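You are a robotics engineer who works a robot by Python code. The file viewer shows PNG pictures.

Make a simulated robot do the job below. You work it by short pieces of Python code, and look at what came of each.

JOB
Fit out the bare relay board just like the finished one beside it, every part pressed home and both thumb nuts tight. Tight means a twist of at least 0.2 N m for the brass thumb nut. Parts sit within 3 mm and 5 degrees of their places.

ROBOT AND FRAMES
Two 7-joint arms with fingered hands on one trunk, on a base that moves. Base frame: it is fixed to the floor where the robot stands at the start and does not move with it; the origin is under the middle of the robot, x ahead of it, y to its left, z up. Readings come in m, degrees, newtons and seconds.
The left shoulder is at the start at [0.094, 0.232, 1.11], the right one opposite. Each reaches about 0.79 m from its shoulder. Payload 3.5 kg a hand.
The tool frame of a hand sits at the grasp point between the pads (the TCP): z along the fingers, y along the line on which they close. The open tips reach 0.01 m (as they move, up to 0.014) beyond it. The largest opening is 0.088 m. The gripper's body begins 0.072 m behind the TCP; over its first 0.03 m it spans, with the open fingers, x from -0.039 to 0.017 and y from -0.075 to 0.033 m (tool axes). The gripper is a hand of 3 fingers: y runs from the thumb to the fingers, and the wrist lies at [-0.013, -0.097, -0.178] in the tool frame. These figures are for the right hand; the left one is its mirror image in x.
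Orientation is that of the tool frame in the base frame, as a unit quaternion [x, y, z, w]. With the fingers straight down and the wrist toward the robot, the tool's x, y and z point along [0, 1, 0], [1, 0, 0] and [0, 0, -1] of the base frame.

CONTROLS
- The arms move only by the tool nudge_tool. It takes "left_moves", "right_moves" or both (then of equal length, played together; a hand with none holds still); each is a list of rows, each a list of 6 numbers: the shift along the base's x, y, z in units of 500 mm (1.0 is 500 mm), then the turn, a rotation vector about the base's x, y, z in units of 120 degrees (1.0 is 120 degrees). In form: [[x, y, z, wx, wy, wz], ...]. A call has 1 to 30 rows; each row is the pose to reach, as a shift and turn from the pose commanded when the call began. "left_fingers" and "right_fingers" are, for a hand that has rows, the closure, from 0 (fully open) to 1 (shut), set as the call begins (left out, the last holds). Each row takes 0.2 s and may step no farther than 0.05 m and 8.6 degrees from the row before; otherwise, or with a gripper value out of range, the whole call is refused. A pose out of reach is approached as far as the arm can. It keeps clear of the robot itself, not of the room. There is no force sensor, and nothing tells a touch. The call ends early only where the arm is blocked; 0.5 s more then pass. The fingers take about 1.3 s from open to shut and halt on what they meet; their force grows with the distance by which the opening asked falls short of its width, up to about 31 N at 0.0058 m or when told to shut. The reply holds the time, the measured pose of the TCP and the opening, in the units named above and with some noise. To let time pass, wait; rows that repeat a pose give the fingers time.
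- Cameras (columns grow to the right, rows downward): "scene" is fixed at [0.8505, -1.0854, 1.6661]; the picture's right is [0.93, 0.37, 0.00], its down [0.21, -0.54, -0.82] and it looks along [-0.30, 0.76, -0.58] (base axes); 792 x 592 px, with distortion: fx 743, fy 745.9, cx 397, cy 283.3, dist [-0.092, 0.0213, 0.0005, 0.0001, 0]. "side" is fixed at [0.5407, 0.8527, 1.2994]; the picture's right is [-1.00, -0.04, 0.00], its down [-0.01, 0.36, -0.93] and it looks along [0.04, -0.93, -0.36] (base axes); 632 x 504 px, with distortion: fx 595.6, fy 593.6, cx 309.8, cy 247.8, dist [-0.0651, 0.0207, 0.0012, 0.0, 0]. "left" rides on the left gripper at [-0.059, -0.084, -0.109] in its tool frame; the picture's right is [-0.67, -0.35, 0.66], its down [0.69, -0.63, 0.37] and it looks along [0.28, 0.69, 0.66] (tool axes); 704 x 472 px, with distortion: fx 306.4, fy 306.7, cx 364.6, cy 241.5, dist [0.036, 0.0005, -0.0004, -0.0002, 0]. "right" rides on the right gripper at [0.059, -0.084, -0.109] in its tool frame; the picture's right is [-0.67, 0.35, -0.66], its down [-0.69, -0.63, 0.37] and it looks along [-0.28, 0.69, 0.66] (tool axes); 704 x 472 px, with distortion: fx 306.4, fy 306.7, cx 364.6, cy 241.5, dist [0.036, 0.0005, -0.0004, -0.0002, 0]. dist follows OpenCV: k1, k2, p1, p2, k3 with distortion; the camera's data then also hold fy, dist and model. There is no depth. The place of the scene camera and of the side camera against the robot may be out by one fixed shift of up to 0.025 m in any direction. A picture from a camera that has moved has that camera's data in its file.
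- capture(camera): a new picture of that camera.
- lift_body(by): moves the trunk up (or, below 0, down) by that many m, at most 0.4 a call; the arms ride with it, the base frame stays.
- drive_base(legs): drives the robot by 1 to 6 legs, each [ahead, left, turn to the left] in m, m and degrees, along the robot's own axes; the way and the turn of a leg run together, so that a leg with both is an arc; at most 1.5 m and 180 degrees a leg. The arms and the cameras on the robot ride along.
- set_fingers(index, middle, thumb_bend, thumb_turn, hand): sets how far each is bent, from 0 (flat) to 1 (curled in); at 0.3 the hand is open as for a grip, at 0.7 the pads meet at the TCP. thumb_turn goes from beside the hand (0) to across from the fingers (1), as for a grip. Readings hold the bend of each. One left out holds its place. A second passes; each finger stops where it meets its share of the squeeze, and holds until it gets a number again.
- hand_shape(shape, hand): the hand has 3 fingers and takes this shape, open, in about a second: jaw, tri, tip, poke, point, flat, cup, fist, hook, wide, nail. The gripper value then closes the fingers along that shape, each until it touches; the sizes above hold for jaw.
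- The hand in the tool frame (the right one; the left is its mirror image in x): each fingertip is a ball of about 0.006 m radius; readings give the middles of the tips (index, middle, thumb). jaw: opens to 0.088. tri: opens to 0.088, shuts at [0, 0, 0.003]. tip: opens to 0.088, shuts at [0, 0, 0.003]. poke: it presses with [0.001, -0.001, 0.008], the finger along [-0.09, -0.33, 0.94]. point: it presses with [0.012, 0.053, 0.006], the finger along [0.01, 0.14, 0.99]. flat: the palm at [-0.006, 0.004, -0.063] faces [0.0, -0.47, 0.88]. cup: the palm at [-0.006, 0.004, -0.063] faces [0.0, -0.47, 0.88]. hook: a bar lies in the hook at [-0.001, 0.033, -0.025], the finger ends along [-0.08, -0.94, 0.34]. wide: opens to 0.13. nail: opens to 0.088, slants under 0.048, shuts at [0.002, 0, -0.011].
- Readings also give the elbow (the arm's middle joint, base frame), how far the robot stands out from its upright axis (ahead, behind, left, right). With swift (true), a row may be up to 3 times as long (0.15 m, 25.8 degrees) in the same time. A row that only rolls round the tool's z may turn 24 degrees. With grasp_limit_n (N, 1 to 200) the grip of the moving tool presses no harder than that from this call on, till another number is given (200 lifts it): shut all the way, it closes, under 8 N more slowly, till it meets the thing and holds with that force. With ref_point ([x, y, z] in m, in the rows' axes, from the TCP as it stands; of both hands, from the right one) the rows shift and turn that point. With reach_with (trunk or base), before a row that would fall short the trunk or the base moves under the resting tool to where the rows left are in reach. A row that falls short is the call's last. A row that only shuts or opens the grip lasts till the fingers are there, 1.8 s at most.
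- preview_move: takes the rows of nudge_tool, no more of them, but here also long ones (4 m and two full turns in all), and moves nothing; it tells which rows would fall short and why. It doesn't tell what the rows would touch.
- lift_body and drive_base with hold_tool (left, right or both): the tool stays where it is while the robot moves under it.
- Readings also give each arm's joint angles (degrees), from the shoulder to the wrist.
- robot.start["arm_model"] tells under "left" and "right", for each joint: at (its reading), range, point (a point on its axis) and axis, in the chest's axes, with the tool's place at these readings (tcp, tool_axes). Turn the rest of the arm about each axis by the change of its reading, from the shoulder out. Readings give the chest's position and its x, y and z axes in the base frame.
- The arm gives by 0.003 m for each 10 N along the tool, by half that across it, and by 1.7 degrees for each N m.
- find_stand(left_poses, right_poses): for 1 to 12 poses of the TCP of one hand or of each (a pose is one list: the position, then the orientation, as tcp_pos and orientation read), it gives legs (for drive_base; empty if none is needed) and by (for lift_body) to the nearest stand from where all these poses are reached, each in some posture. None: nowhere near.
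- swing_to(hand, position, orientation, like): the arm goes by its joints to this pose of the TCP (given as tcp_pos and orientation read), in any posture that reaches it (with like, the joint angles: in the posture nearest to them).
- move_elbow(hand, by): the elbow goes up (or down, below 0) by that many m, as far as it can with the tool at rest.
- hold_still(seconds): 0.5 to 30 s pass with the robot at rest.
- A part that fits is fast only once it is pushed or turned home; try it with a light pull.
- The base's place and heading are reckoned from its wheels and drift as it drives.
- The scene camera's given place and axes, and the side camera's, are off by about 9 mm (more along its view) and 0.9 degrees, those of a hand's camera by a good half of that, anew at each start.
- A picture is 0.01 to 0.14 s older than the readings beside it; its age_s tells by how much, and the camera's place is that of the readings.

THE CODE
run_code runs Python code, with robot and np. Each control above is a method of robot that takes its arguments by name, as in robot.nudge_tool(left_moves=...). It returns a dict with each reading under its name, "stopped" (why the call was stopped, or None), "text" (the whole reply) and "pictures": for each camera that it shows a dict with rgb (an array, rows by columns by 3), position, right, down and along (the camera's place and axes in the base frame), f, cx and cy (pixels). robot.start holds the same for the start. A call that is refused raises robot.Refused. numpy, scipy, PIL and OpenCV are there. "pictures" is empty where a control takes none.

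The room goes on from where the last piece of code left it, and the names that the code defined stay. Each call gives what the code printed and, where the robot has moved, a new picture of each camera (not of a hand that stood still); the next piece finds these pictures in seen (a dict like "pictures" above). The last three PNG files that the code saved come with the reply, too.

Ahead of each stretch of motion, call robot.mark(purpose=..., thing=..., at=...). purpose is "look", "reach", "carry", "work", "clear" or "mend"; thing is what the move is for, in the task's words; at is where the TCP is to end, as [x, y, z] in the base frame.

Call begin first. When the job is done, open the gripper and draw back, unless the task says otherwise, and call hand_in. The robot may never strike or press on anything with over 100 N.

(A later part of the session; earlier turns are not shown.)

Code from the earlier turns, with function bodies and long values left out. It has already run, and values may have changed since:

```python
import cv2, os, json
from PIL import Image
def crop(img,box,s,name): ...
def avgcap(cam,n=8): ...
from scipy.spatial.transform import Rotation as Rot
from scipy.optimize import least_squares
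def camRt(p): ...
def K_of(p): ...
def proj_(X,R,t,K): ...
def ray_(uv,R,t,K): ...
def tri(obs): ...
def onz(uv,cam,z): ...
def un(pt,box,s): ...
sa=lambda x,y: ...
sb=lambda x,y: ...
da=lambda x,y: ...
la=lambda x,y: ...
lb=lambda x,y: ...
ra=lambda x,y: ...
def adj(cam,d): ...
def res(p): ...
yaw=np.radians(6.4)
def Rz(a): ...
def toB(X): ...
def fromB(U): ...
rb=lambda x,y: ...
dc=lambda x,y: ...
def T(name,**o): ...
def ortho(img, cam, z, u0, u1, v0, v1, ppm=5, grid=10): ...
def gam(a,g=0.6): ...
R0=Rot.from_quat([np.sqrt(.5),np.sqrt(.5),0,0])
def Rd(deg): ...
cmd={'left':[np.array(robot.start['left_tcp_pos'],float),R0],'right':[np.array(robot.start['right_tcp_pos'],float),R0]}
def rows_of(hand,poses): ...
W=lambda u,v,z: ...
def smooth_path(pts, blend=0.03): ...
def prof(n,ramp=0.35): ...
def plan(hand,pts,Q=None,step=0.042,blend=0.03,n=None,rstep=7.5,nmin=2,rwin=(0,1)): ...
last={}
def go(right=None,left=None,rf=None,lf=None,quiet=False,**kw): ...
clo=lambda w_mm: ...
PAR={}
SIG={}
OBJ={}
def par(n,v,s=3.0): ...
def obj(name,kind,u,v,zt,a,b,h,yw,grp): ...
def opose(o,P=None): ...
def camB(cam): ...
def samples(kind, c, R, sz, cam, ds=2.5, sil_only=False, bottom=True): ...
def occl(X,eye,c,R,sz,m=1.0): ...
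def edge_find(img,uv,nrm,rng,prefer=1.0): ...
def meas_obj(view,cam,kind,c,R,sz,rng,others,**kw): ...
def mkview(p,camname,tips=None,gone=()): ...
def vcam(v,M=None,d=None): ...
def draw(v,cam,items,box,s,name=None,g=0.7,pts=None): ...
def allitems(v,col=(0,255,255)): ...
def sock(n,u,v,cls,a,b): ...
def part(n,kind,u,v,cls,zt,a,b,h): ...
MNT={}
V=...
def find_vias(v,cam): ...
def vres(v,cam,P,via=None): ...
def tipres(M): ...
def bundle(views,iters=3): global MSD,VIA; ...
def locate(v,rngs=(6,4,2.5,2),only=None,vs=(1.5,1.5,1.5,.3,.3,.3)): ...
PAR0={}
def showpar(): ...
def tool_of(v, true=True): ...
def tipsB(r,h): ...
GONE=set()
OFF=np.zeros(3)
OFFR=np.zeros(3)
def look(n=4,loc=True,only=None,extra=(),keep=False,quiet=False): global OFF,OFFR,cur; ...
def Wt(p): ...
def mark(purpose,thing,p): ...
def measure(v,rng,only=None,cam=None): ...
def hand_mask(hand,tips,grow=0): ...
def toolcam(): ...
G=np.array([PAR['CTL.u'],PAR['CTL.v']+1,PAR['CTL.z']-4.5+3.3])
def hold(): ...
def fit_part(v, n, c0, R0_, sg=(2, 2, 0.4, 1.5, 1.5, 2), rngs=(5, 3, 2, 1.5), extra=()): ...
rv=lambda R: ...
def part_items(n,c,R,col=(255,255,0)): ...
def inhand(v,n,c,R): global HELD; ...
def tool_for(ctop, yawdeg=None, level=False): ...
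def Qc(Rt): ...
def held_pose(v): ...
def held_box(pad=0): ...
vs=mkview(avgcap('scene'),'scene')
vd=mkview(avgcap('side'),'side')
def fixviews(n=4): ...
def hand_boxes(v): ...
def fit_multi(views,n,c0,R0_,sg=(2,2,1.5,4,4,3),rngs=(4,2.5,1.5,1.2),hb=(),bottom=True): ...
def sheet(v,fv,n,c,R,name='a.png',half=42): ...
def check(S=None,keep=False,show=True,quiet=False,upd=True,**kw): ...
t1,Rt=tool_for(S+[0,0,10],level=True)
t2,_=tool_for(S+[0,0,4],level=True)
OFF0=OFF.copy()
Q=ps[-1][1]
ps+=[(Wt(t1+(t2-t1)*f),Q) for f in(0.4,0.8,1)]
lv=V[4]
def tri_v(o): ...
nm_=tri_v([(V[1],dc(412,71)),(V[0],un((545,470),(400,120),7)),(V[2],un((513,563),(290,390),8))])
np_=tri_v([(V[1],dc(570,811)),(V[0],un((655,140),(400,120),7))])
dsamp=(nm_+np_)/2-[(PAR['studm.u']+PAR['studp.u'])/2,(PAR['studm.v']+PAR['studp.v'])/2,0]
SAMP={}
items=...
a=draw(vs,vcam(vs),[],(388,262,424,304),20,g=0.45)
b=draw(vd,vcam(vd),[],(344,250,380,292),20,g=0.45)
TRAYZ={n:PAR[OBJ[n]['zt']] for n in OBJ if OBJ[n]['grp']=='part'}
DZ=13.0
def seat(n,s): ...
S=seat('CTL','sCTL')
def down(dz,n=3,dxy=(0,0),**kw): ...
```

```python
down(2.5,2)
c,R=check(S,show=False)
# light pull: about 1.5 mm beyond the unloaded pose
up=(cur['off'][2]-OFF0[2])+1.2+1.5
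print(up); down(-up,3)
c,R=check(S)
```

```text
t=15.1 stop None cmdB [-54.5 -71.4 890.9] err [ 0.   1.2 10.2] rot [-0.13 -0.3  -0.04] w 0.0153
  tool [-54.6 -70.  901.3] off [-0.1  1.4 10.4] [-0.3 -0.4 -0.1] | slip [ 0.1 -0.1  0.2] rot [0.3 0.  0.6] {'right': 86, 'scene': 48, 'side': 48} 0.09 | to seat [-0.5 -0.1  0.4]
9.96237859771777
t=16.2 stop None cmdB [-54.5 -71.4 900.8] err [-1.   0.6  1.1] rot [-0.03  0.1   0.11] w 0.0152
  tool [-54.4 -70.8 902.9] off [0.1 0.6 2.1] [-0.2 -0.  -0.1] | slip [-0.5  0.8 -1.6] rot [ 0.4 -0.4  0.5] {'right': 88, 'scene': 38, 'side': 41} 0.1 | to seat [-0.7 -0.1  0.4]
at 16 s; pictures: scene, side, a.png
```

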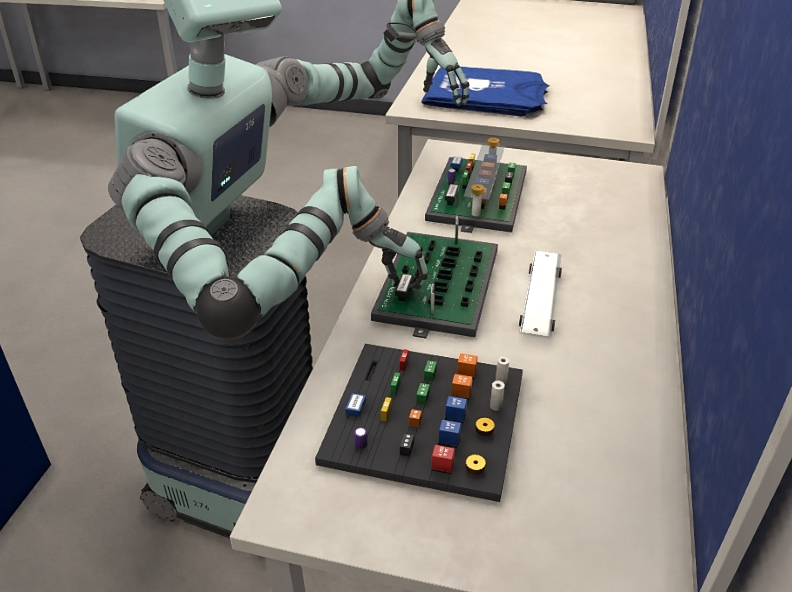

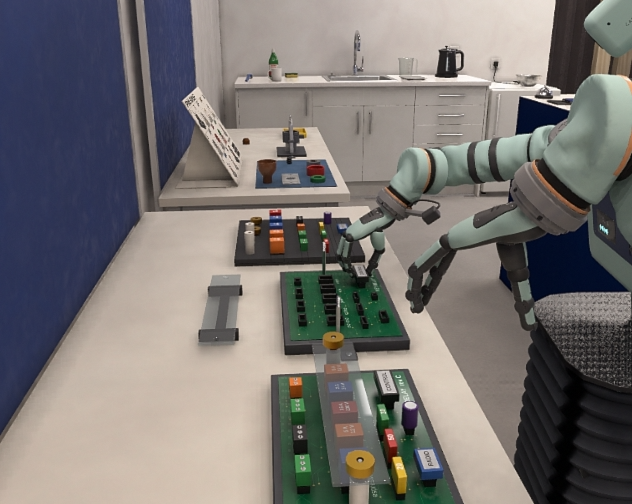

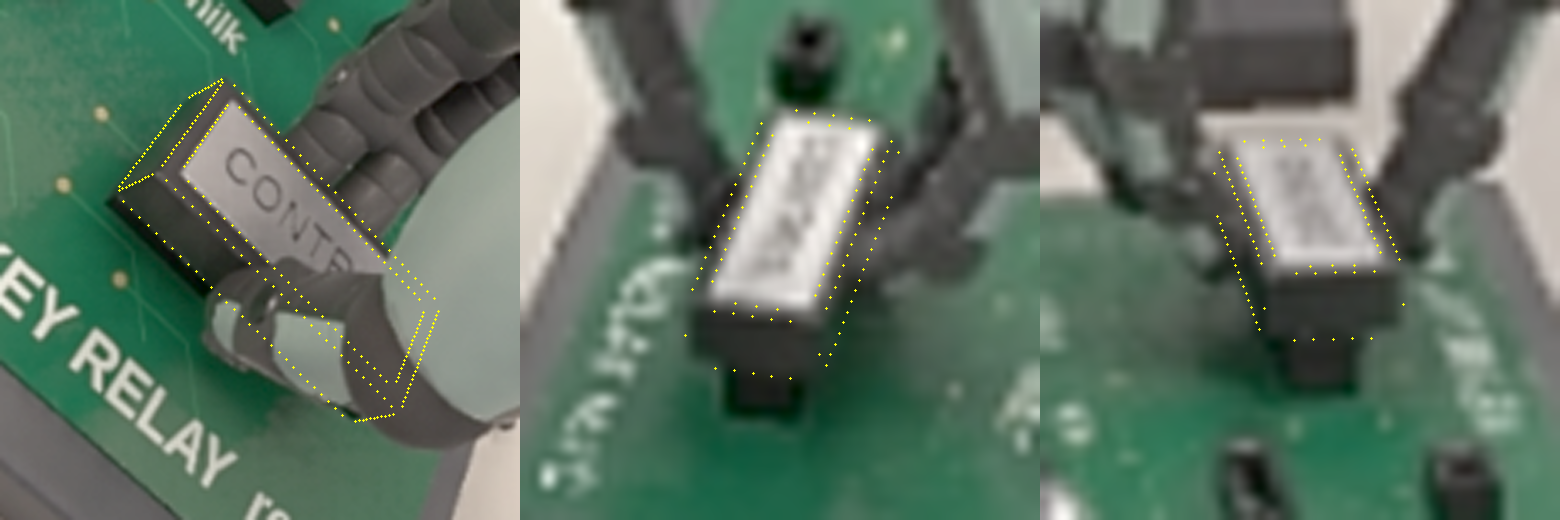

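```python
DZ=13.4
for i in (1,2,3): PAR['sT%d.u'%i]=PAR['sT0.u']-0.25*i
PAR['sT3.a']=PAR0['sT3.a']=12.4; SIG['sT3.a']=0.1
for rng in (1.2,1.2):
    for vv in V: measure(vv,rng)
    bundle(V,2)
print({k:round(float(x),1) for k,x in PAR.items() if k[:2]=='sT'})
NAMES=dict(CTL='CONTROL module',RAD='RADIO module',CAP='capacitor',F30='green 30 fuse',F50='red 50 fuse',F20='yellow 20 fuse',Ro1='orange relay',Ro2='orange relay',Rb1='blue relay',Rb2='blue relay',Rr='red relay',
  Tg1='green terminal block',Tg2='green terminal block',Tk='black terminal block',To='orange terminal block',SP1='spacer',SP2='spacer',N1='brass thumb nut',N2='brass thumb nut',COV='clear cover')
PLACED={}
def register(n,c,R=None):
    o=OBJ[n]; k=n+'@'; PLACED[n]=c.copy()
    for a,x in zip('uvz',c): PAR[k+'.'+a]=float(x); SIG[k+'.'+a]=0
    obj(k,o['kind'],k+'.u',k+'.v',k+'.z',o['a'],o['b'],o['h'],'byaw','part')
    for vv in V: vv['gone'].add(k)
_meas=measure
def measure(v,rng,only=None,cam=None):
    return _meas(v,rng,(lambda n:not n.endswith('@') and (only is None or only(n))),cam)
OFFT=np.array([1.0,1.4,3.9]); OFFB=np.array([0.4,1.3,3.1]); ZT=965
def Wo(p,off): return W(*(np.array(p,float)-off))
def cmdB(): return toB(cmd['right'][0])[0]*1000
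def width(n): return PAR[OBJ[n]['a']]
def release(extra=8,rise=22):
    n=HELD['n']; p=cmdB(); mark('clear',NAMES[n],p+OFFB+[0,0,rise])
    go(right=hold()+plan('right',[W(*(p+[0,0,rise]))],n=3),rf=clo(width(n)+extra),quiet=True)
def grasp_pose(n,depth,yw=0,dx=1.5,dy=0):
    c=opose(OBJ[n])[0]; Rt=Rz(np.radians(PAR['tyaw']+yw))@R0.as_matrix()
    return c+Rt@np.array([dx,dy,depth-3.0]),Rt
def reach(n,depth=6,yw=0,extra=9,zt=None,**kw):
    global G,OFFR
    G,Rt=grasp_pose(n,depth,yw,**kw); mark('reach',NAMES[n],G); p=cmdB(); zt=ZT if zt is None else zt
    g=G-OFFT; OFFR=np.array([-0.1,0,-0.2])
    pts=[W(p[0],p[1],zt),W(g[0],g[1],zt),W(*(g+[0,0,16]))] if p[2]<zt-3 else [W(g[0],g[1],zt),W(*(g+[0,0,16]))]
    ps=plan('right',pts,Qc(Rt),blend=0.03,rwin=(0.05,0.85)); Q=ps[-1][1]
    ps=ps[:-1]+[(W(*(g+[0,0,z])),Q) for z in (15,8,2.5,0)]
    go(right=ps,rf=clo(width(n)+extra),quiet=True)
    v=look(quiet=True); print('  at grasp: miss',np.round(v['t']-G,1),'off',np.round(OFF,1),np.round(OFFR,1),'w',last['right_grip_width'])
    return v
def grab(n,fix=True,**kw):
    global HELD
    e=cur['t']-G
    if fix and np.abs(e).max()>1.0: go(right=plan('right',[Wt(G)],n=1),quiet=True)
    go(right=hold(),rf=1.0,quiet=True,**kw); GONE.add(n); GONE.add(n+'l')
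    v=look(quiet=True); c0,R0_=opose(OBJ[n])[:2]; inhand(v,n,c0,R0_)
    c,R=check(None,sg=(1.5,1.5,.5,2,2,2),quiet=True); print('  in hand',np.round(HELD['c'],1),'w',last['right_grip_width'],last['right_fingertips'])
def carry(n,s,hov=13,zt=None,S=None,show=True,**kw):
    global OFF0,SEAT
    SEAT=S=seat(n,s) if S is None else S; t,Rt=tool_for(S+[0,0,hov]); mark('carry',NAMES[n],tool_for(S)[0]); p=cmdB(); g=t-OFFB
    zt=(955+PAR[OBJ[n]['h']]+11+HELD['c'][2]) if zt is None else zt
    Q0=cmd['right'][1]; pre=[(W(*(p+[0,0,z])),Q0) for z in(3,10)]
    sv=cmd['right']; cmd['right']=[pre[-1][0],Q0]
    ps=plan('right',[W(p[0],p[1],zt),W(g[0],g[1],zt),W(*g)],Qc(Rt),blend=0.035,rwin=(0.15,0.85)); cmd['right']=sv
    go(right=pre+ps[1:],quiet=True)
    c,R=check(S,keep=True,show=show,**kw); OFF0=OFF.copy(); return c,R
def insert(press=8.5,level=True):
    S=SEAT; n=HELD['n']; mark('work',NAMES[n],tool_for(S)[0])
    t,Rt=tool_for(S,level=level); g=t-OFF0
    ps=plan('right',[W(*(g+[0,0,10.5]))],Qc(Rt),n=2); Q=ps[-1][1]
    zs=np.linspace(10.5,-press,8)[1:]
    ps+=[(W(*(g+[0,0,z])),Q) for z in zs]
    go(right=ps,quiet=True); global GZ; GZ=g
    c,R=check(S); print('  push ~%.0f N'%((OFF[2]-OFF0[2])/0.3)); return c,R
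def pull(extra=2.7):
    up=(OFF[2]-OFF0[2])+extra; z0=held_pose(cur)[0][2]
    down(-up,3,quiet=True); HELD['c']=HELD['c']+[0,0,1.4]
    c,R=check(SEAT); print('  pull ~%.1f N, part rose %.1f mm'%(-(OFF[2]-OFF0[2])/0.3,c[2]-z0)); return c,R
register('CTL',c); release()
v=reach('RAD',depth=5,zt=935)
draw(v,vcam(v),allitems(v),(240,200,440,400),5,'b.png');
```

```text
{'sT0.u': 57.1, 'sT0.v': -75.3, 'sT2.a': 12.5, 'sT2.b': 16.8, 'sT1.u': 56.8, 'sT1.v': -27.4, 'sT3.a': 12.3, 'sT3.b': 25.5, 'sT2.u': 56.4, 'sT2.v': 20.9, 'sT3.u': 56.1, 'sT3.v': 68.8}
  at grasp: miss [-0.3 -0.6 -0.4] off [0.7 0.8 3.5] [-0.1 -0.2 -0.1] w 0.0314
at 22 s; pictures: scene, right, side, b.png
```

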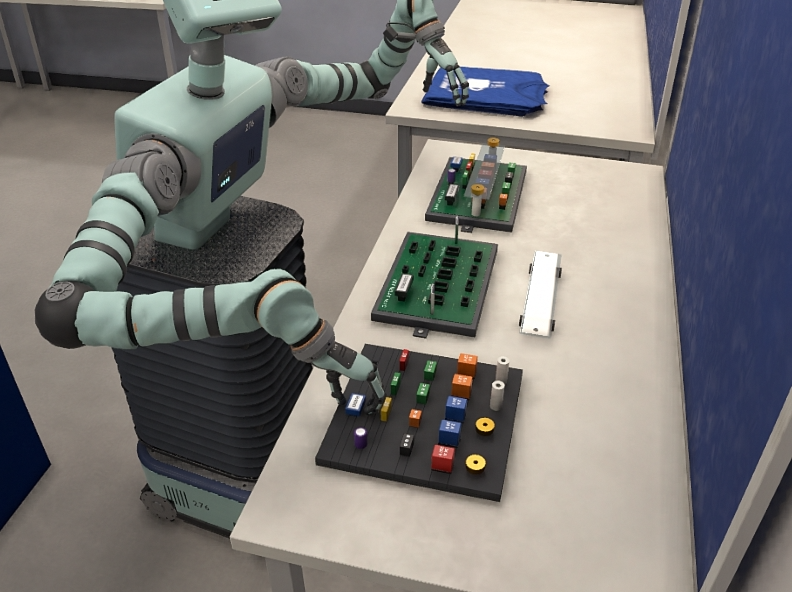

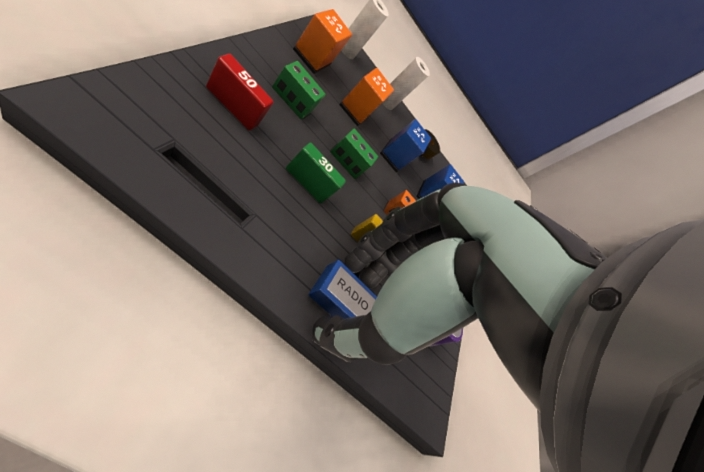

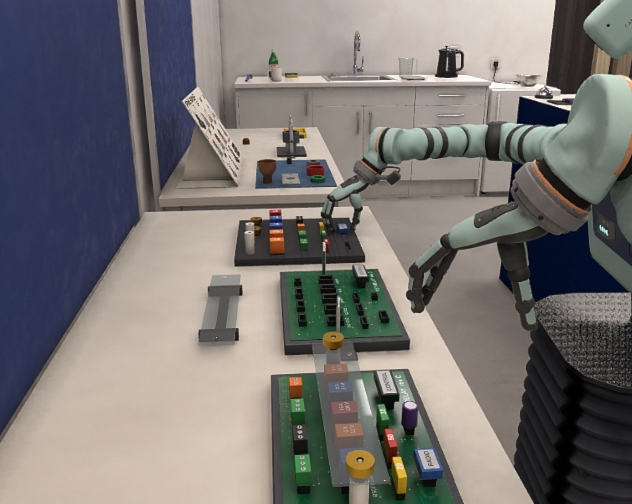

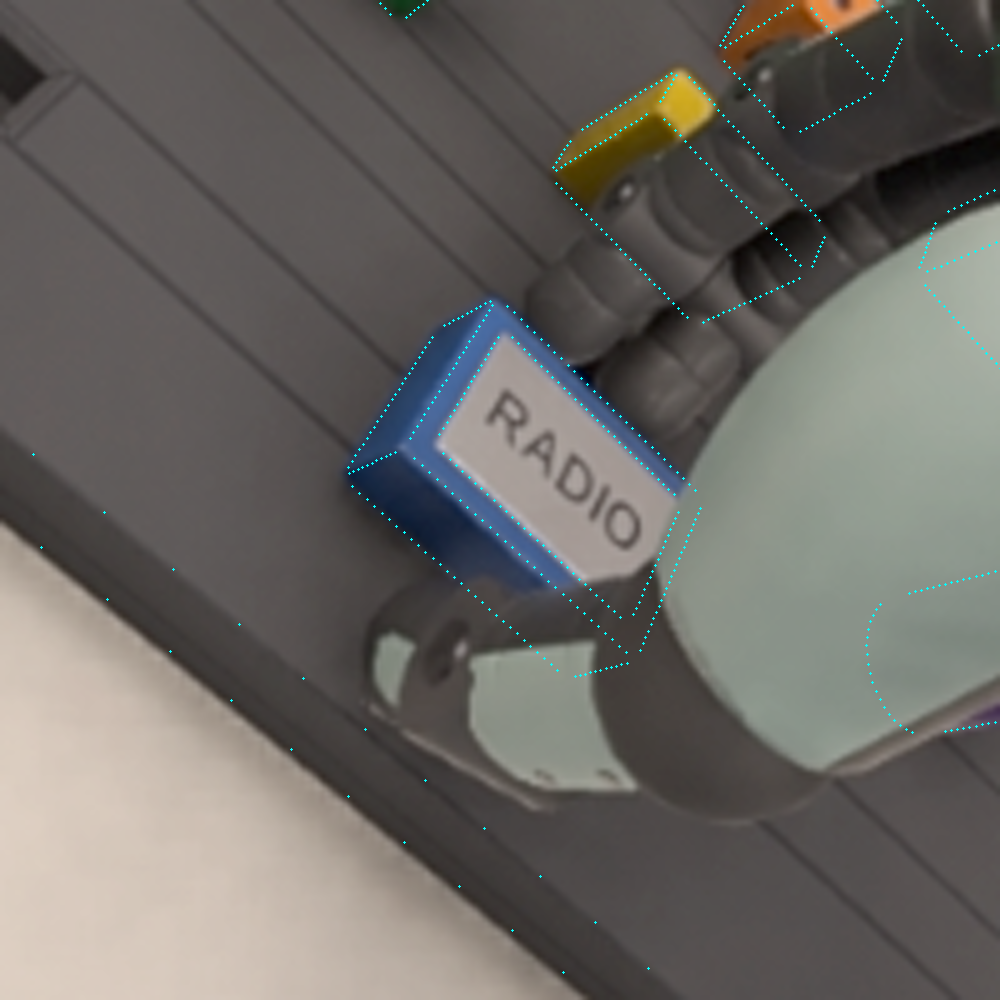

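```python
V.append(cur)
grab('RAD')
c,R=carry('RAD','sRAD',zt=945)
```

```text
tool [ -56.6 -357.5  887.9] off [1.  1.4 3.4] [-0.1 -0.2 -0.1] | slip [-0.8  0.5  0. ] rot [ 1.4 -0.2  0.1] {'right': 74, 'scene': 37, 'side': 25} 0.09 
  in hand [-1.  -0.9 -2.5] w 0.0181 [[0.0047, 0.014, 0.0026], [-0.0092, 0.0142, 0.0024], [0.0, -0.016, 0.0023]]
  tool [-70.4  69.  914. ] off [-0.4  1.   2.8] [ 0.1 -0.1  0.1] | slip [0.6 0.4 0.2] rot [ 2.2  1.5 -0.1] {'right': 71, 'scene': 28, 'side': 36} 0.19 | to seat [-0.3  0.1 12.9]
at 28 s; pictures: scene, right, side, a.png
```

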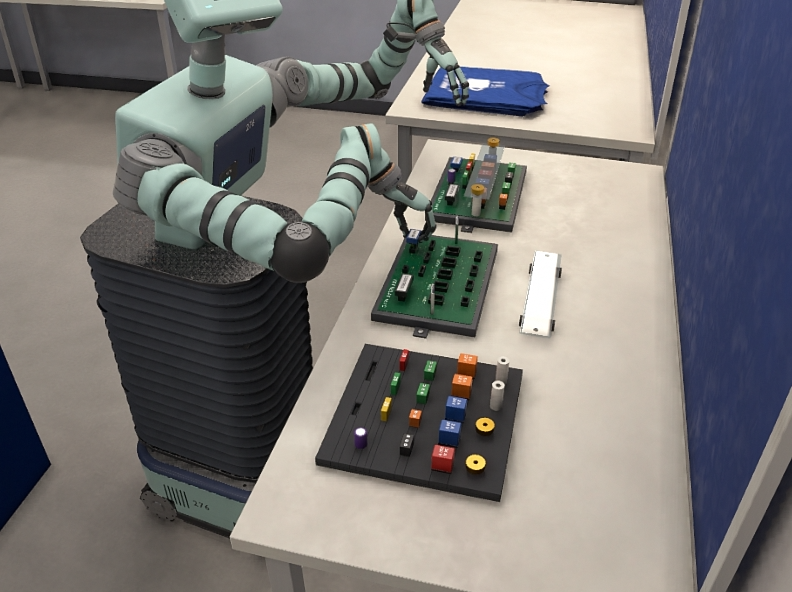

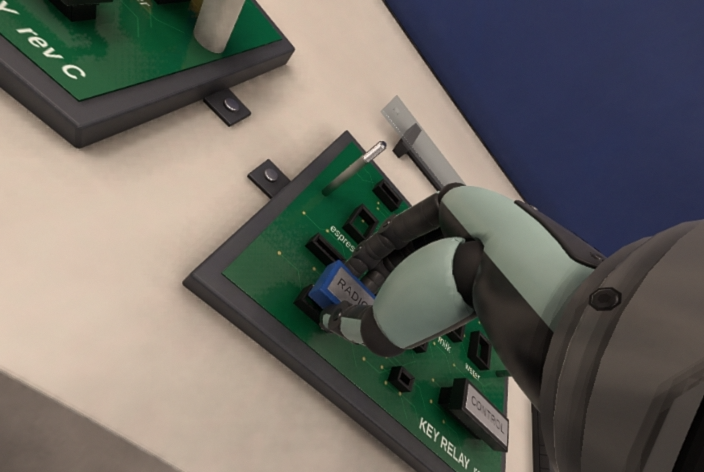

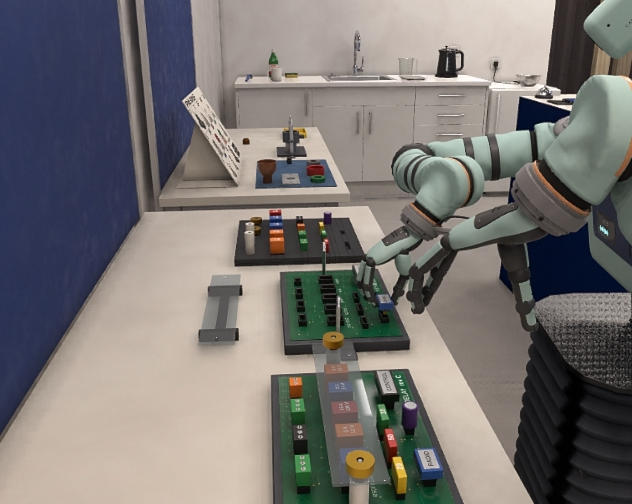

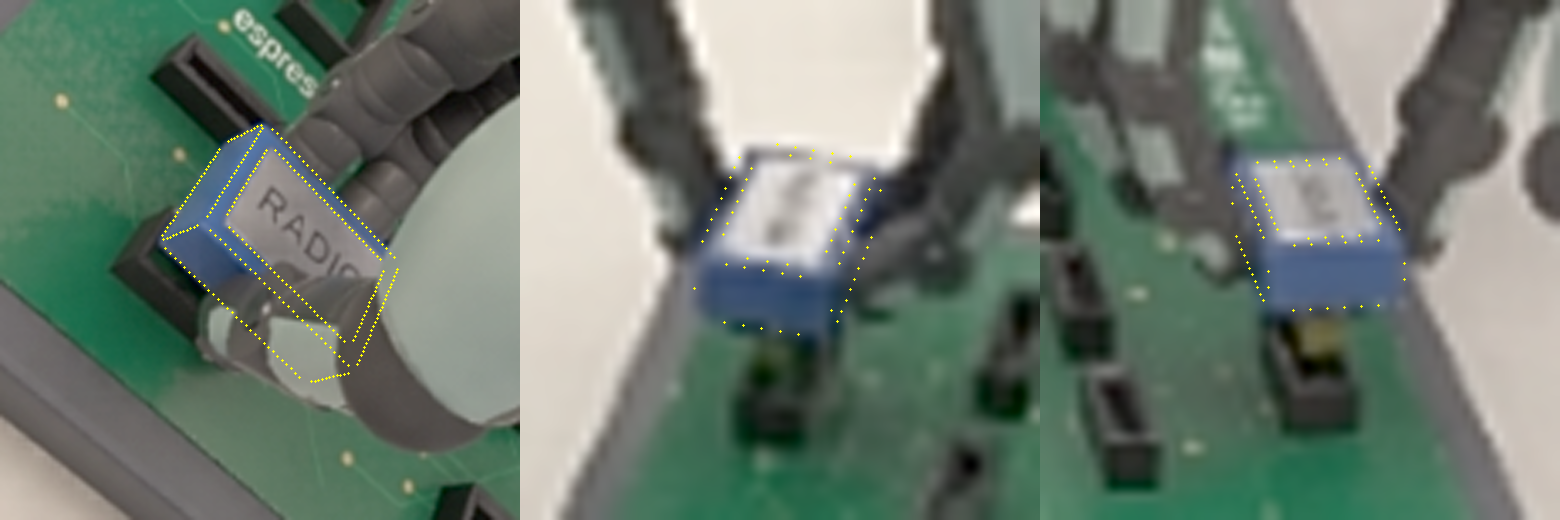

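```python
c,R=insert()
if abs(c[2]-SEAT[2])<0.8: c,R=pull()
```

```text
tool [-70.3  71.3 901.9] off [-0.7  3.5 12.2] [-0.2 -0.6  0.2] | slip [-0.3  1.9  2.6] rot [-12.7   0.6  -0.1] {'right': 70, 'scene': 25, 'side': 39} 0.15 | to seat [-0.6  4.3  3.5]
  push ~31 N
at 30 s; pictures: scene, right, side, a.png
```

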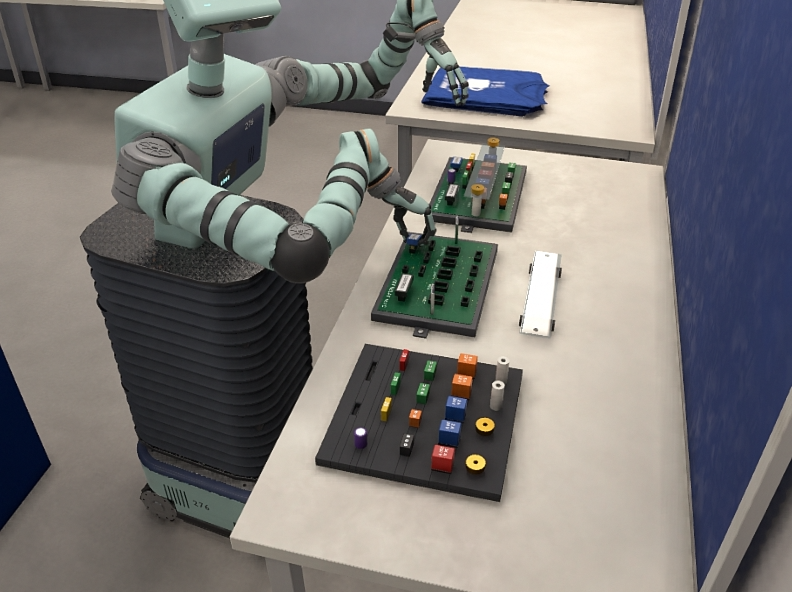

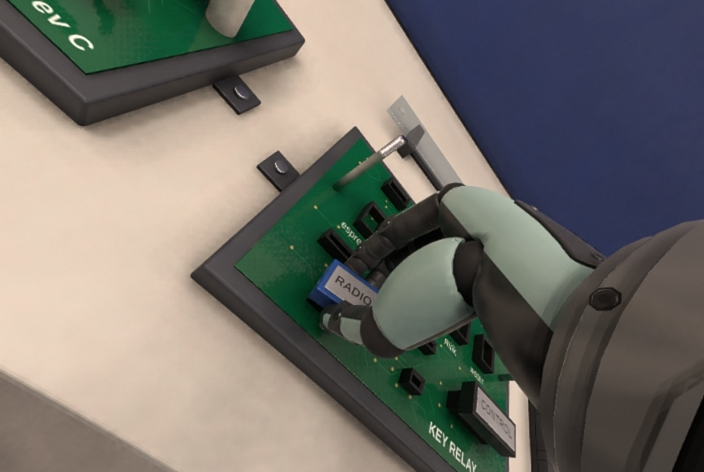

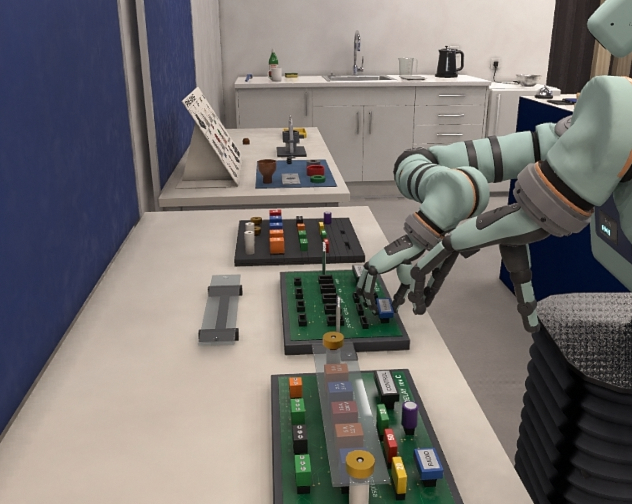

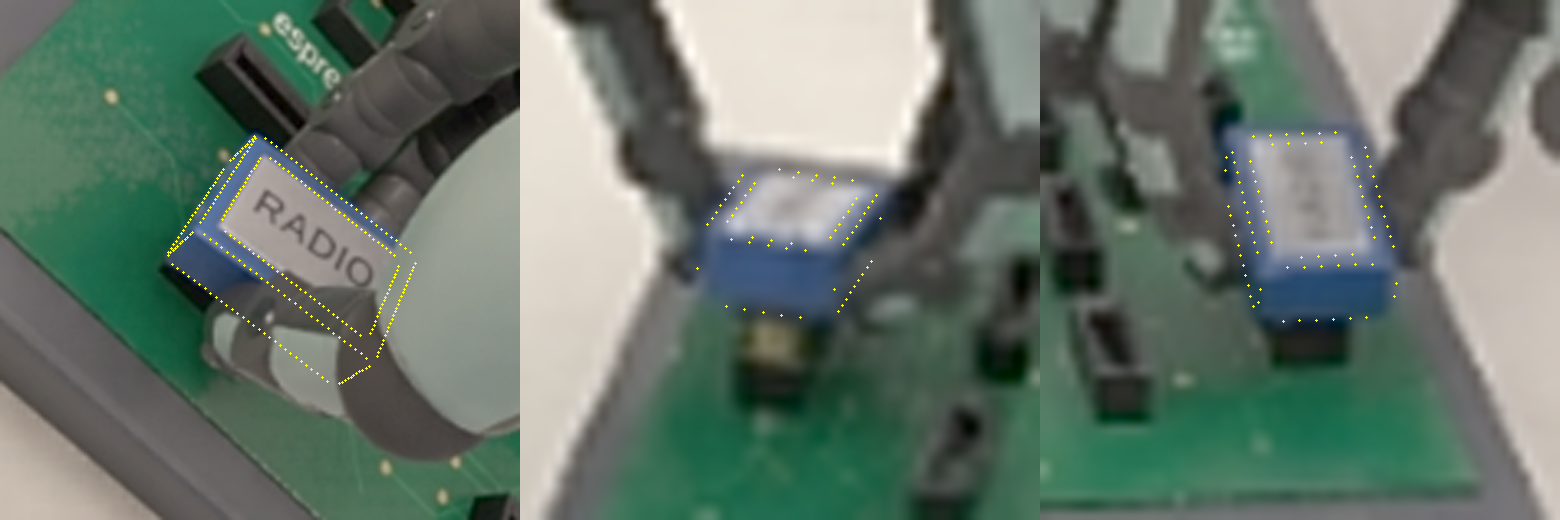

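```python
mark('mend','RADIO module',cur['t']+[0,0,12])
p,Q=cmd['right']
go(right=[(p+[0,0,z/1000],Q) for z in (4,9,13,18,21)],quiet=True)
HELD['c']=HELD['c']+[0,0,1.5]
c,R=check(SEAT,sg=(2,3,2,8,4,3),rngs=(6,4,2.5,1.5,1.2),keep=True)
c,R=check(SEAT)
print(last['right_grip_width'],last['right_fingertips'])
draw(cur,vcam(cur),allitems(cur)+part_items('RAD',c,R),(270,215,410,355),7,'b.png',g=0.5);
```

```text
tool [-70.1  68.8 913.9] off [-0.5  1.   3.2] [-0.3 -0.1  0.1] | slip [-0.  -0.9  0.2] rot [-6.3  1.1 -1. ] {'right': 68, 'scene': 27, 'side': 37} 0.21 | to seat [-0.3  0.9 14.1]
  tool [-70.1  68.8 914. ] off [-0.5  1.   3.2] [-0.3 -0.1  0.1] | slip [-0. -0. -0.] rot [-6.2  1.1 -1.1] {'right': 69, 'scene': 27, 'side': 37} 0.21 | to seat [-0.3  0.9 14.1]
0.0147 [[0.0038, 0.0129, 0.0032], [-0.0104, 0.0135, 0.003], [0.001, -0.0157, 0.002]]
at 31 s; pictures: scene, right, side, a.png, b.png
```

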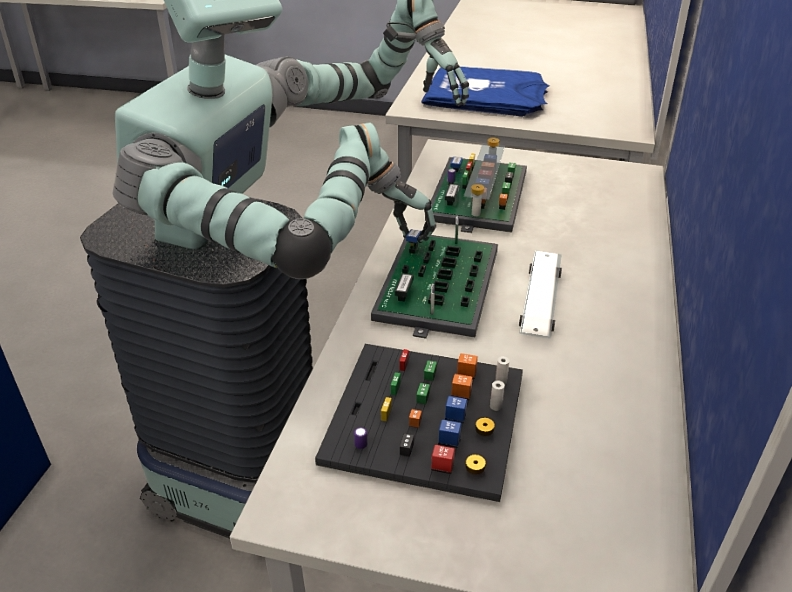

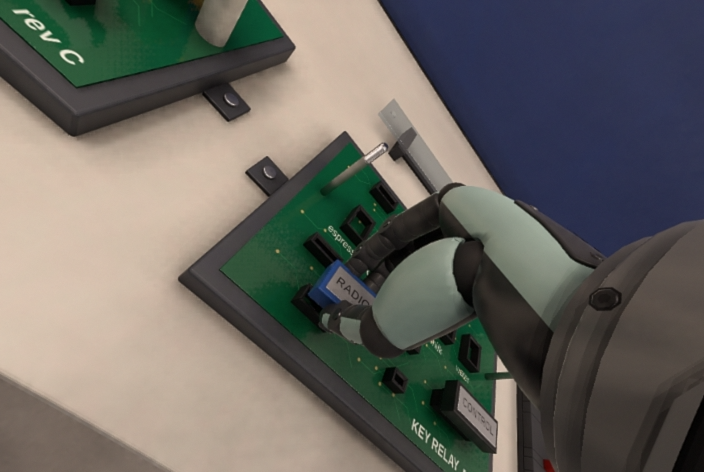

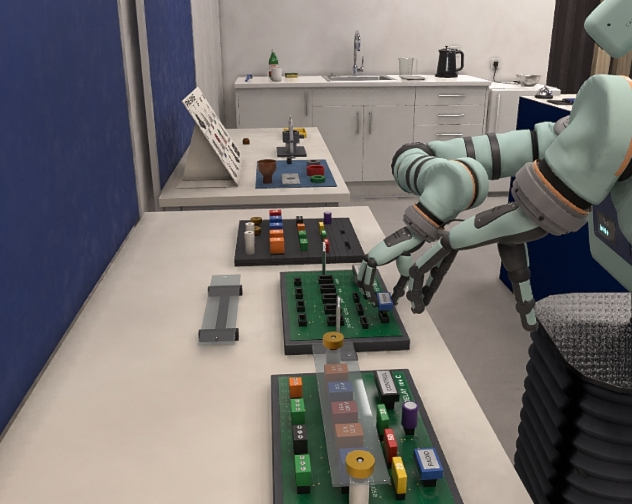

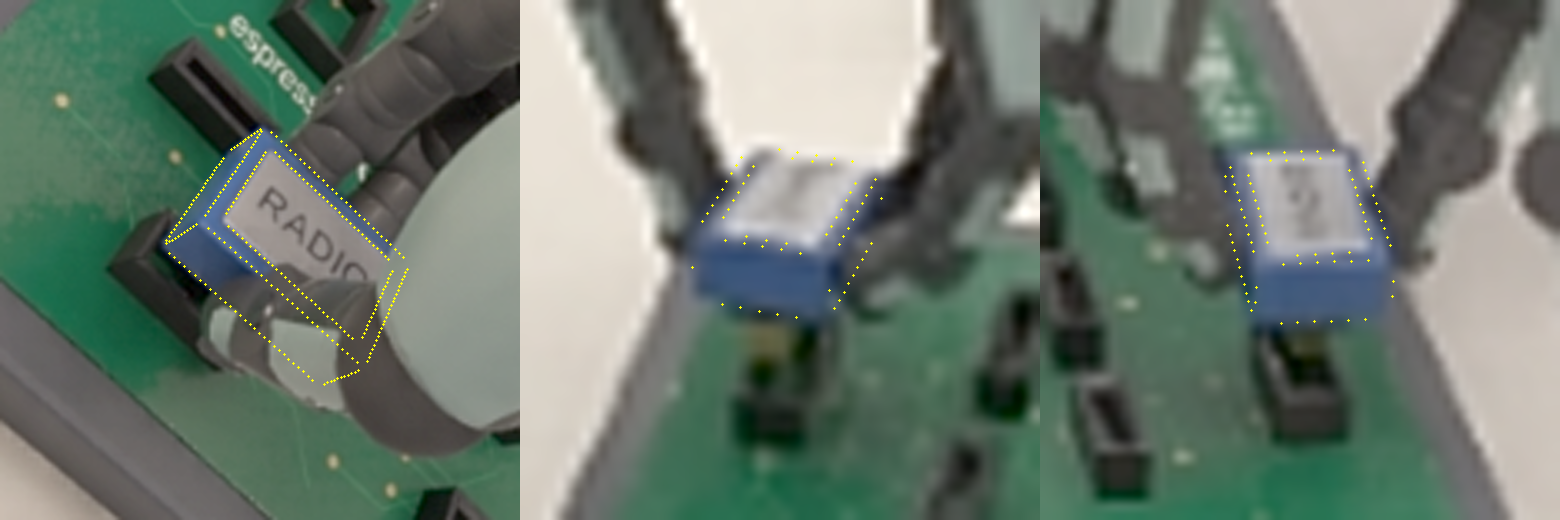

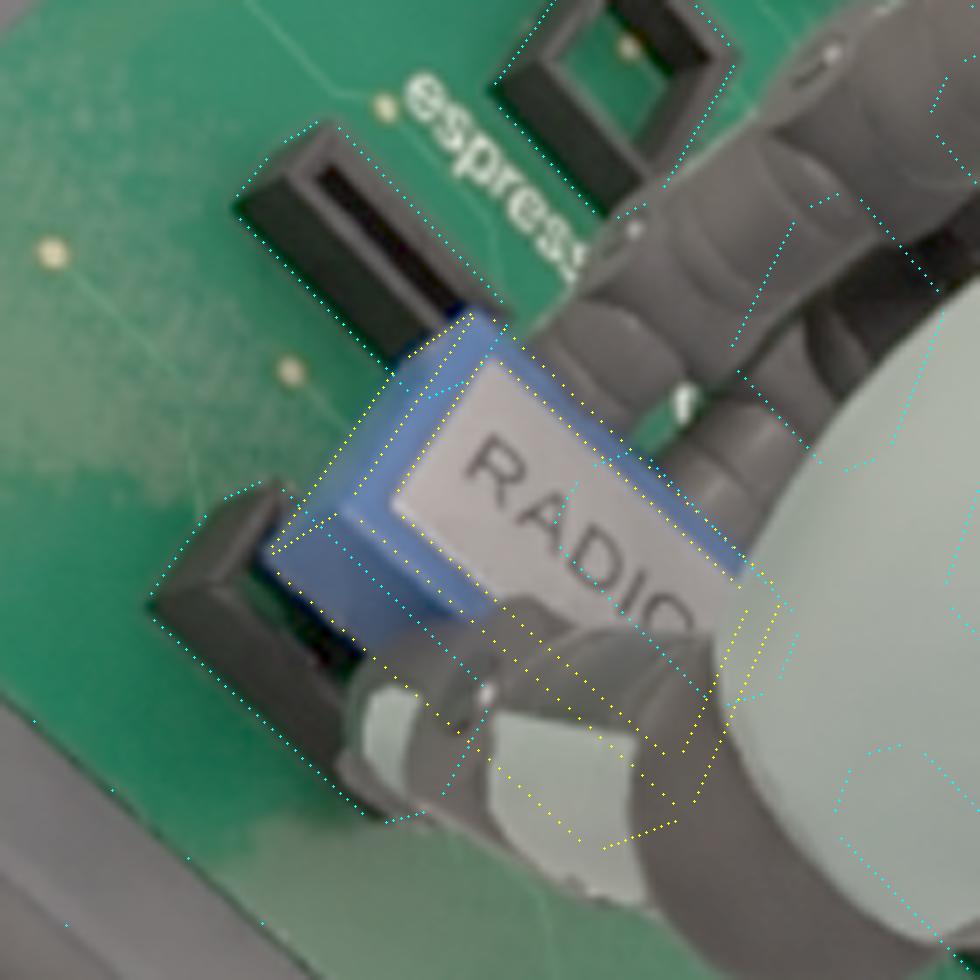

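```python
for i,w in enumerate(V): print(i,w['cam'],np.round(w.get('t',np.zeros(3)),1),sorted(w['gone']))
ref=V[9]
_g=set(GONE); GONE-={'RAD','RADl'}
print(rv(fit_multi([ref],'RAD',*opose(OBJ['RAD'])[:2],sg=(1.5,1.5,.3,4,4,3))[1]), fit_multi([ref],'RAD',*opose(OBJ['RAD'])[:2],sg=(1.5,1.5,.3,4,4,3))[0]-opose(OBJ['RAD'])[0])
GONE|=_g
for rng in (1.5,1.2,1.2):
    for vv in V: measure(vv,rng)
    print(bundle(V,2))
print(MNT['right'],[np.round(vv['d'],2) for vv in V[5:]]); print({k:round(float(x),1) for k,x in PAR.items() if k[0] in 'szh' or k[:3] in('RAD','tr.','bya','tya')})
c_,R_,cnt,e=fit_multi([ref],'RAD',*opose(OBJ['RAD'])[:2],sg=(1.5,1.5,.3,4,4,3)); print(c_-opose(OBJ['RAD'])[0],rv(R_),e)
draw(ref,vcam(ref),part_items('RAD',*opose(OBJ['RAD'])[:2]),(300,250,390,340),11,'b.png',g=0.6);
```

```text
0 scene [0. 0. 0.] ['CTL@']
1 side [0. 0. 0.] ['CTL@']
2 left [0. 0. 0.] ['CTL@']
3 right [0. 0. 0.] ['CTL@']
4 left [0. 0. 0.] ['CTL@']
5 right [0. 0. 0.] ['CTL@']
6 right [ -56.  -274.1  905.8] ['CTL@']
7 right [ -57.2 -272.6  889.5] ['CTL@']
8 right [-53.3 -71.3 914.8] ['CTL', 'CTL@', 'CTLl']
9 right [ -56.9 -358.1  887.9] ['CTL', 'CTLl']
10 right [-70.4  69.  914. ] ['CTL', 'CTLl', 'RAD', 'RADl']
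11 right [-70.1  68.8 913.9] ['CTL', 'CTLl', 'RAD', 'RADl']
[ 1.3644 -0.1499  0.262 ] [-0.0776  0.0958 -0.0098]
[0.21, 0.2, 0.16, 0.17, 0.18, 0.13, 0.11, 0.13, 0.14, 0.15, 0.15, 0.16]
[0.2, 0.2, 0.14, 0.15, 0.17, 0.12, 0.11, 0.12, 0.14, 0.14, 0.13, 0.14]
[0.2, 0.2, 0.14, 0.15, 0.17, 0.12, 0.11, 0.12, 0.13, 0.14, 0.12, 0.12]
[  6.6269  -1.0404 -11.7684   0.2128   0.2376   0.3683] [array([-0.37,  0.04,  0.07,  0.03,  0.08,  0.04]), array([ 0.15,  0.22, -0.36,  0.06,  0.01,  0.  ]), array([ 0.  ,  0.03,  0.12, -0.03,  0.06, -0.05]), array([ 0.62, -0.05,  0.38, -0.01, -0.12,  0.02]), array([-0.24, -0.2 , -0.09, -0.02,  0.01, -0.  ]), array([ 0.08, -0.12, -0.28,  0.01, -0.04,  0.  ]), array([-0.39,  0.13,  0.2 , -0.  ,  0.07,  0.05])]
{'zero': 0.0, 'byaw': 0.3, 'tyaw': 0.2, 'zs': 889.8, 'hs': 8.6, 'zpcb': 881.0, 'sR0.u': 6.8, 'sR0.v': -82.1, 'sR.a': 25.7, 'sR.b': 18.7, 'sR1.u': 6.6, 'sR1.v': -43.1, 'sR2.u': 6.4, 'sR2.v': -4.2, 'sR3.u': 6.3, 'sR3.v': 34.8, 'sR4.u': 6.2, 'sR4.v': 74.1, 'sT0.u': 57.1, 'sT0.v': -75.4, 'sT2.a': 12.6, 'sT2.b': 16.8, 'sT1.u': 56.9, 'sT1.v': -27.5, 'sT3.a': 12.4, 'sT3.b': 25.5, 'sT2.u': 56.4, 'sT2.v': 20.7, 'sT3.u': 56.3, 'sT3.v': 68.4, 'sF0.u': -36.8, 'sF0.v': -3.8, 'sF.a': 8.6, 'sF.b': 25.4, 'sF1.u': -36.9, 'sF1.v': 40.2, 'sF2.u': -37.1, 'sF2.v': 84.1, 'sCTL.u': -53.6, 'sCTL.v': -72.1, 'sCTL.a': 11.5, 'sCTL.b': 47.5, 'sCAP.u': -67.7, 'sCAP.v': -6.5, 'sCAP.a': 9.9, 'sCAP.b': 12.4, 'sRAD.u': -70.1, 'sRAD.v': 67.9, 'sRAD.a': 11.6, 'sRAD.b': 27.3, 'tr.u': 45.6, 'tr.v': -338.5, 'tr.z': 876.3, 'tr.a': 260.0, 'tr.b': 249.6, 'tr.h': 14.0, 'studm.u': 6.7, 'studm.v': -117.0, 'stud.z': 942.2, 'stud.d': 5.9, 'stud.h': 61.0, 'studp.u': 5.8, 'studp.v': 109.3, 'RAD.u': -56.7, 'RAD.v': -359.1, 'RAD.z': 890.5, 'RAD.a': 21.5, 'RAD.b': 33.4, 'RAD.h': 11.0, 'RAD.yaw':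 0.2, 'RADl.a': 16.3, 'RADl.b': 28.3}
[-0.0377 -0.012  -0.0098] [0.7158 0.0176 0.2486] 0.06
at 31 s; pictures: b.png
```

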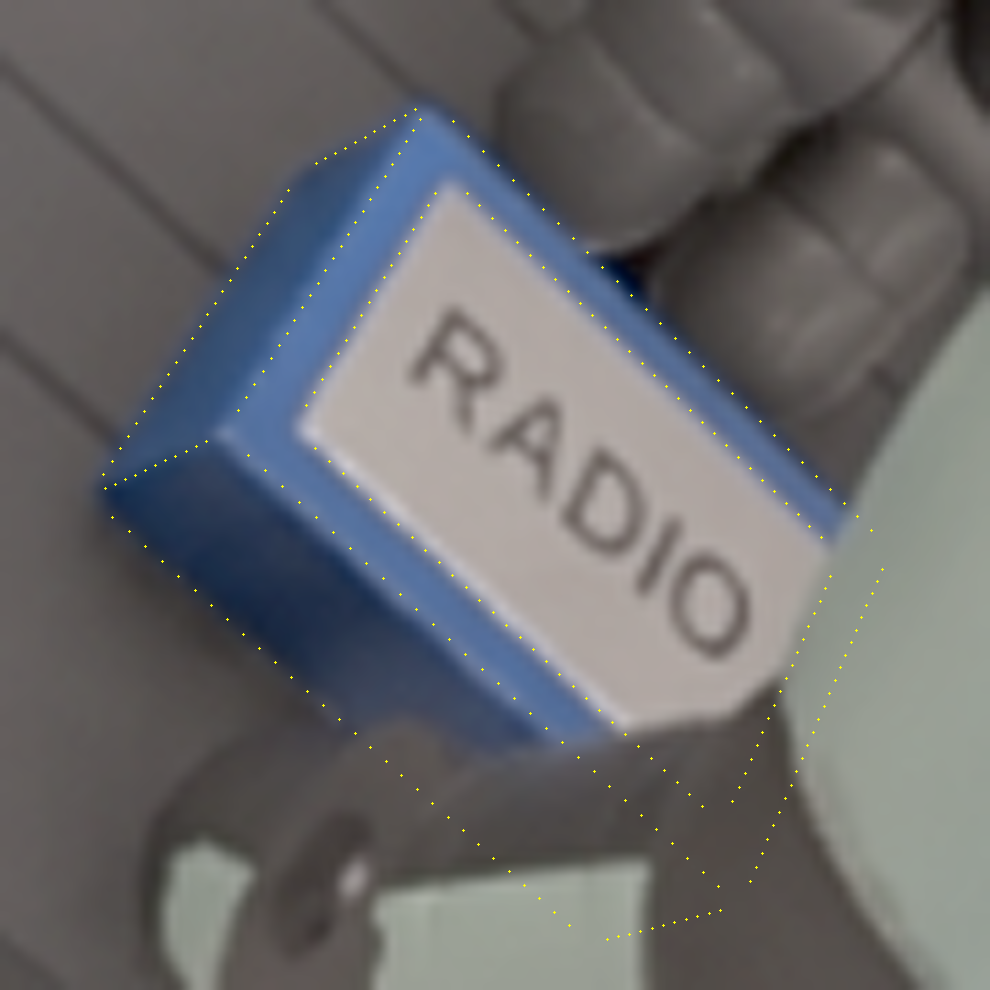

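```python
REF={}
def make_ref(v,n):
    cam=vcam(v); o=OBJ[n]; c,R,_=opose(o); REF[n]={}
    oth=[opose(q) for k,q in OBJ.items() if k!=n and k not in v['gone'] and q['grp']=='part']
    for k in [n]+([n+'l'] if n+'l' in OBJ else []):
        sz=opose(OBJ[k])[2]; m=meas_obj(v,cam,OBJ[k]['kind'],c,R,sz,1.3,oth,ds=1.0)
        if m is None: continue
        r=((proj_(c+(m['L']*sz)@R.T,*cam)-m['pt'])*m['n']).sum(1)
        REF[n][k]=(m['L'],m['n'],r,m['w'])
def debias(m,n,k,sz):
    if n not in REF or k not in REF[n]: return m
    L,nn,r,w=REF[n][k]
    d=(m['L'][:,None]-L[None])*sz; same=(m['n']@nn.T>0.9)
    if OBJ[k]['kind']!='cyl': same&=(np.abs(d)<1e-6).sum(2)>=2
    K=np.exp(-0.5*(d**2).sum(2)/16)*same*w[None]; b=(K@r)/(K.sum(1)+0.15)
    m=dict(m); m['pt']=m['pt']+b[:,None]*m['n']; m['w']=m['w']*np.where(K.sum(1)>0.15,1,0.5); return m
def fit_multi(views,n,c0,R0_,sg=(2,2,1.5,4,4,3),rngs=(4,2.5,1.5,1.2),hb=(),bottom=True,wf=0.7):
    sg=np.array(sg,float); x=np.zeros(6)
    o=OBJ[n]; subs=[(n,o['kind'],opose(o)[2])]+([(n+'l','plate',opose(OBJ[n+'l'])[2])] if n+'l' in OBJ else [])
    ps=lambda x:(c0+x[:3],Rot.from_rotvec(np.radians(x[3:])).as_matrix()@R0_)
    oth=[opose(q) for k,q in OBJ.items() if k!=n and k!=n+'@' and k not in GONE and q['grp']=='part']+[opose(OBJ[k]) for k in('studm','studp') if n[:2] not in('SP','N1','N2')]
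    for rng in rngs:
        ms=[]
        for v in views:
          cam=vcam(v); hand=v['cam']=='right'
          for k,kind,sz in subs:
            m=meas_obj(v,cam,kind,*ps(x),sz,rng if hand else max(1.0,rng/2.5),oth+([] if hand else list(hb)),ds=1.5,bottom=bottom)
            if m is not None and k=='CTL':
                kk=m['L'][:,2]<-0.01; m={a:b[kk] for a,b in m.items()}
            if m is not None and len(m['L']):
                if hand: m=debias(m,n,k,sz)
                else: m['w']=m['w']*wf
                ms.append((m,sz,cam,v['cam']))
        def f(x):
            c,R=ps(x)
            return np.concatenate([((proj_(c+(m['L']*sz)@R.T,*cam)-m['pt'])*m['n']).sum(1)*m['w'] for m,sz,cam,_ in ms]+[x/sg*0.6])
        x=least_squares(f,x,loss='cauchy',f_scale=max(0.4,rng/3),x_scale=sg,max_nfev=20).x
    r=f(x)[:-6]; cnt={}
    for m,_,_,cn in ms: cnt[cn]=cnt.get(cn,0)+len(m['L'])
    return (*ps(x),cnt,round(float(np.median(np.abs(r))),2))
def plug(n,c,R):
    return c-R[:,2]*(TRAYZ[n]+DZ-PAR['zpcb'])
_check=check
def check(S=None,**kw):
    c,R=_check(S,**kw)
    if S is not None and HELD['n'][:2] not in('SP','N1','N2'): print('     plug tip off',np.round(plug(HELD['n'],c,R)[:2]-S[:2],2))
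    return c,R
make_ref(ref,'RAD')
print(rv(fit_multi([ref],'RAD',*opose(OBJ['RAD'])[:2],sg=(1.5,1.5,.3,4,4,3))[1]))
w=V[10]; t_,Rt_=tool_of(w); c_,R_,cnt,e=fit_multi([w],'RAD',t_+Rt_@np.array([-.6,-.3,-2.7]),np.eye(3),sg=(2,2,.3,4,4,3)); print('first hover',c_-seat('RAD','sRAD'),rv(R_),e)
SEAT=seat('RAD','sRAD')
c,R=check(SEAT,show=False); OFF0=OFF.copy()
mark('mend','RADIO module',tool_for(SEAT)[0])
t,Rt=tool_for(SEAT,level=True); g=t-OFF0
go(right=plan('right',[W(*(g+[0,0,10]))],Qc(Rt),n=3),quiet=True)
c,R=check(SEAT)
```

```text
[ 0.1064 -0.1277  0.3047]
first hover [ 0.2127 -0.0015 12.9152] [1.026  0.5336 0.347 ] 0.14
  tool [-69.8  68.3 914.2] off [-0.2  0.5  3.5] [-0.2 -0.1  0.2] | slip [-0.   0.1  0.3] rot [-7.   0.7 -0.7] {'right': 93, 'scene': 51, 'side': 67} 0.22 | to seat [-0.3  0.8 14.6]
     plug tip off [-0.54 -1.98]
  tool [-69.5  68.1 910. ] off [-0.2  0.6  3.9] [-0.4 -0.  -0. ] | slip [ 0.   0.  -0.1] rot [-0.3  0.  -0.4] {'right': 101, 'scene': 49, 'side': 68} 0.18 | to seat [ 0.   0.2 10.3]
     plug tip off [0.03 0.05]
at 32 s; pictures: scene, right, side, a.png
```

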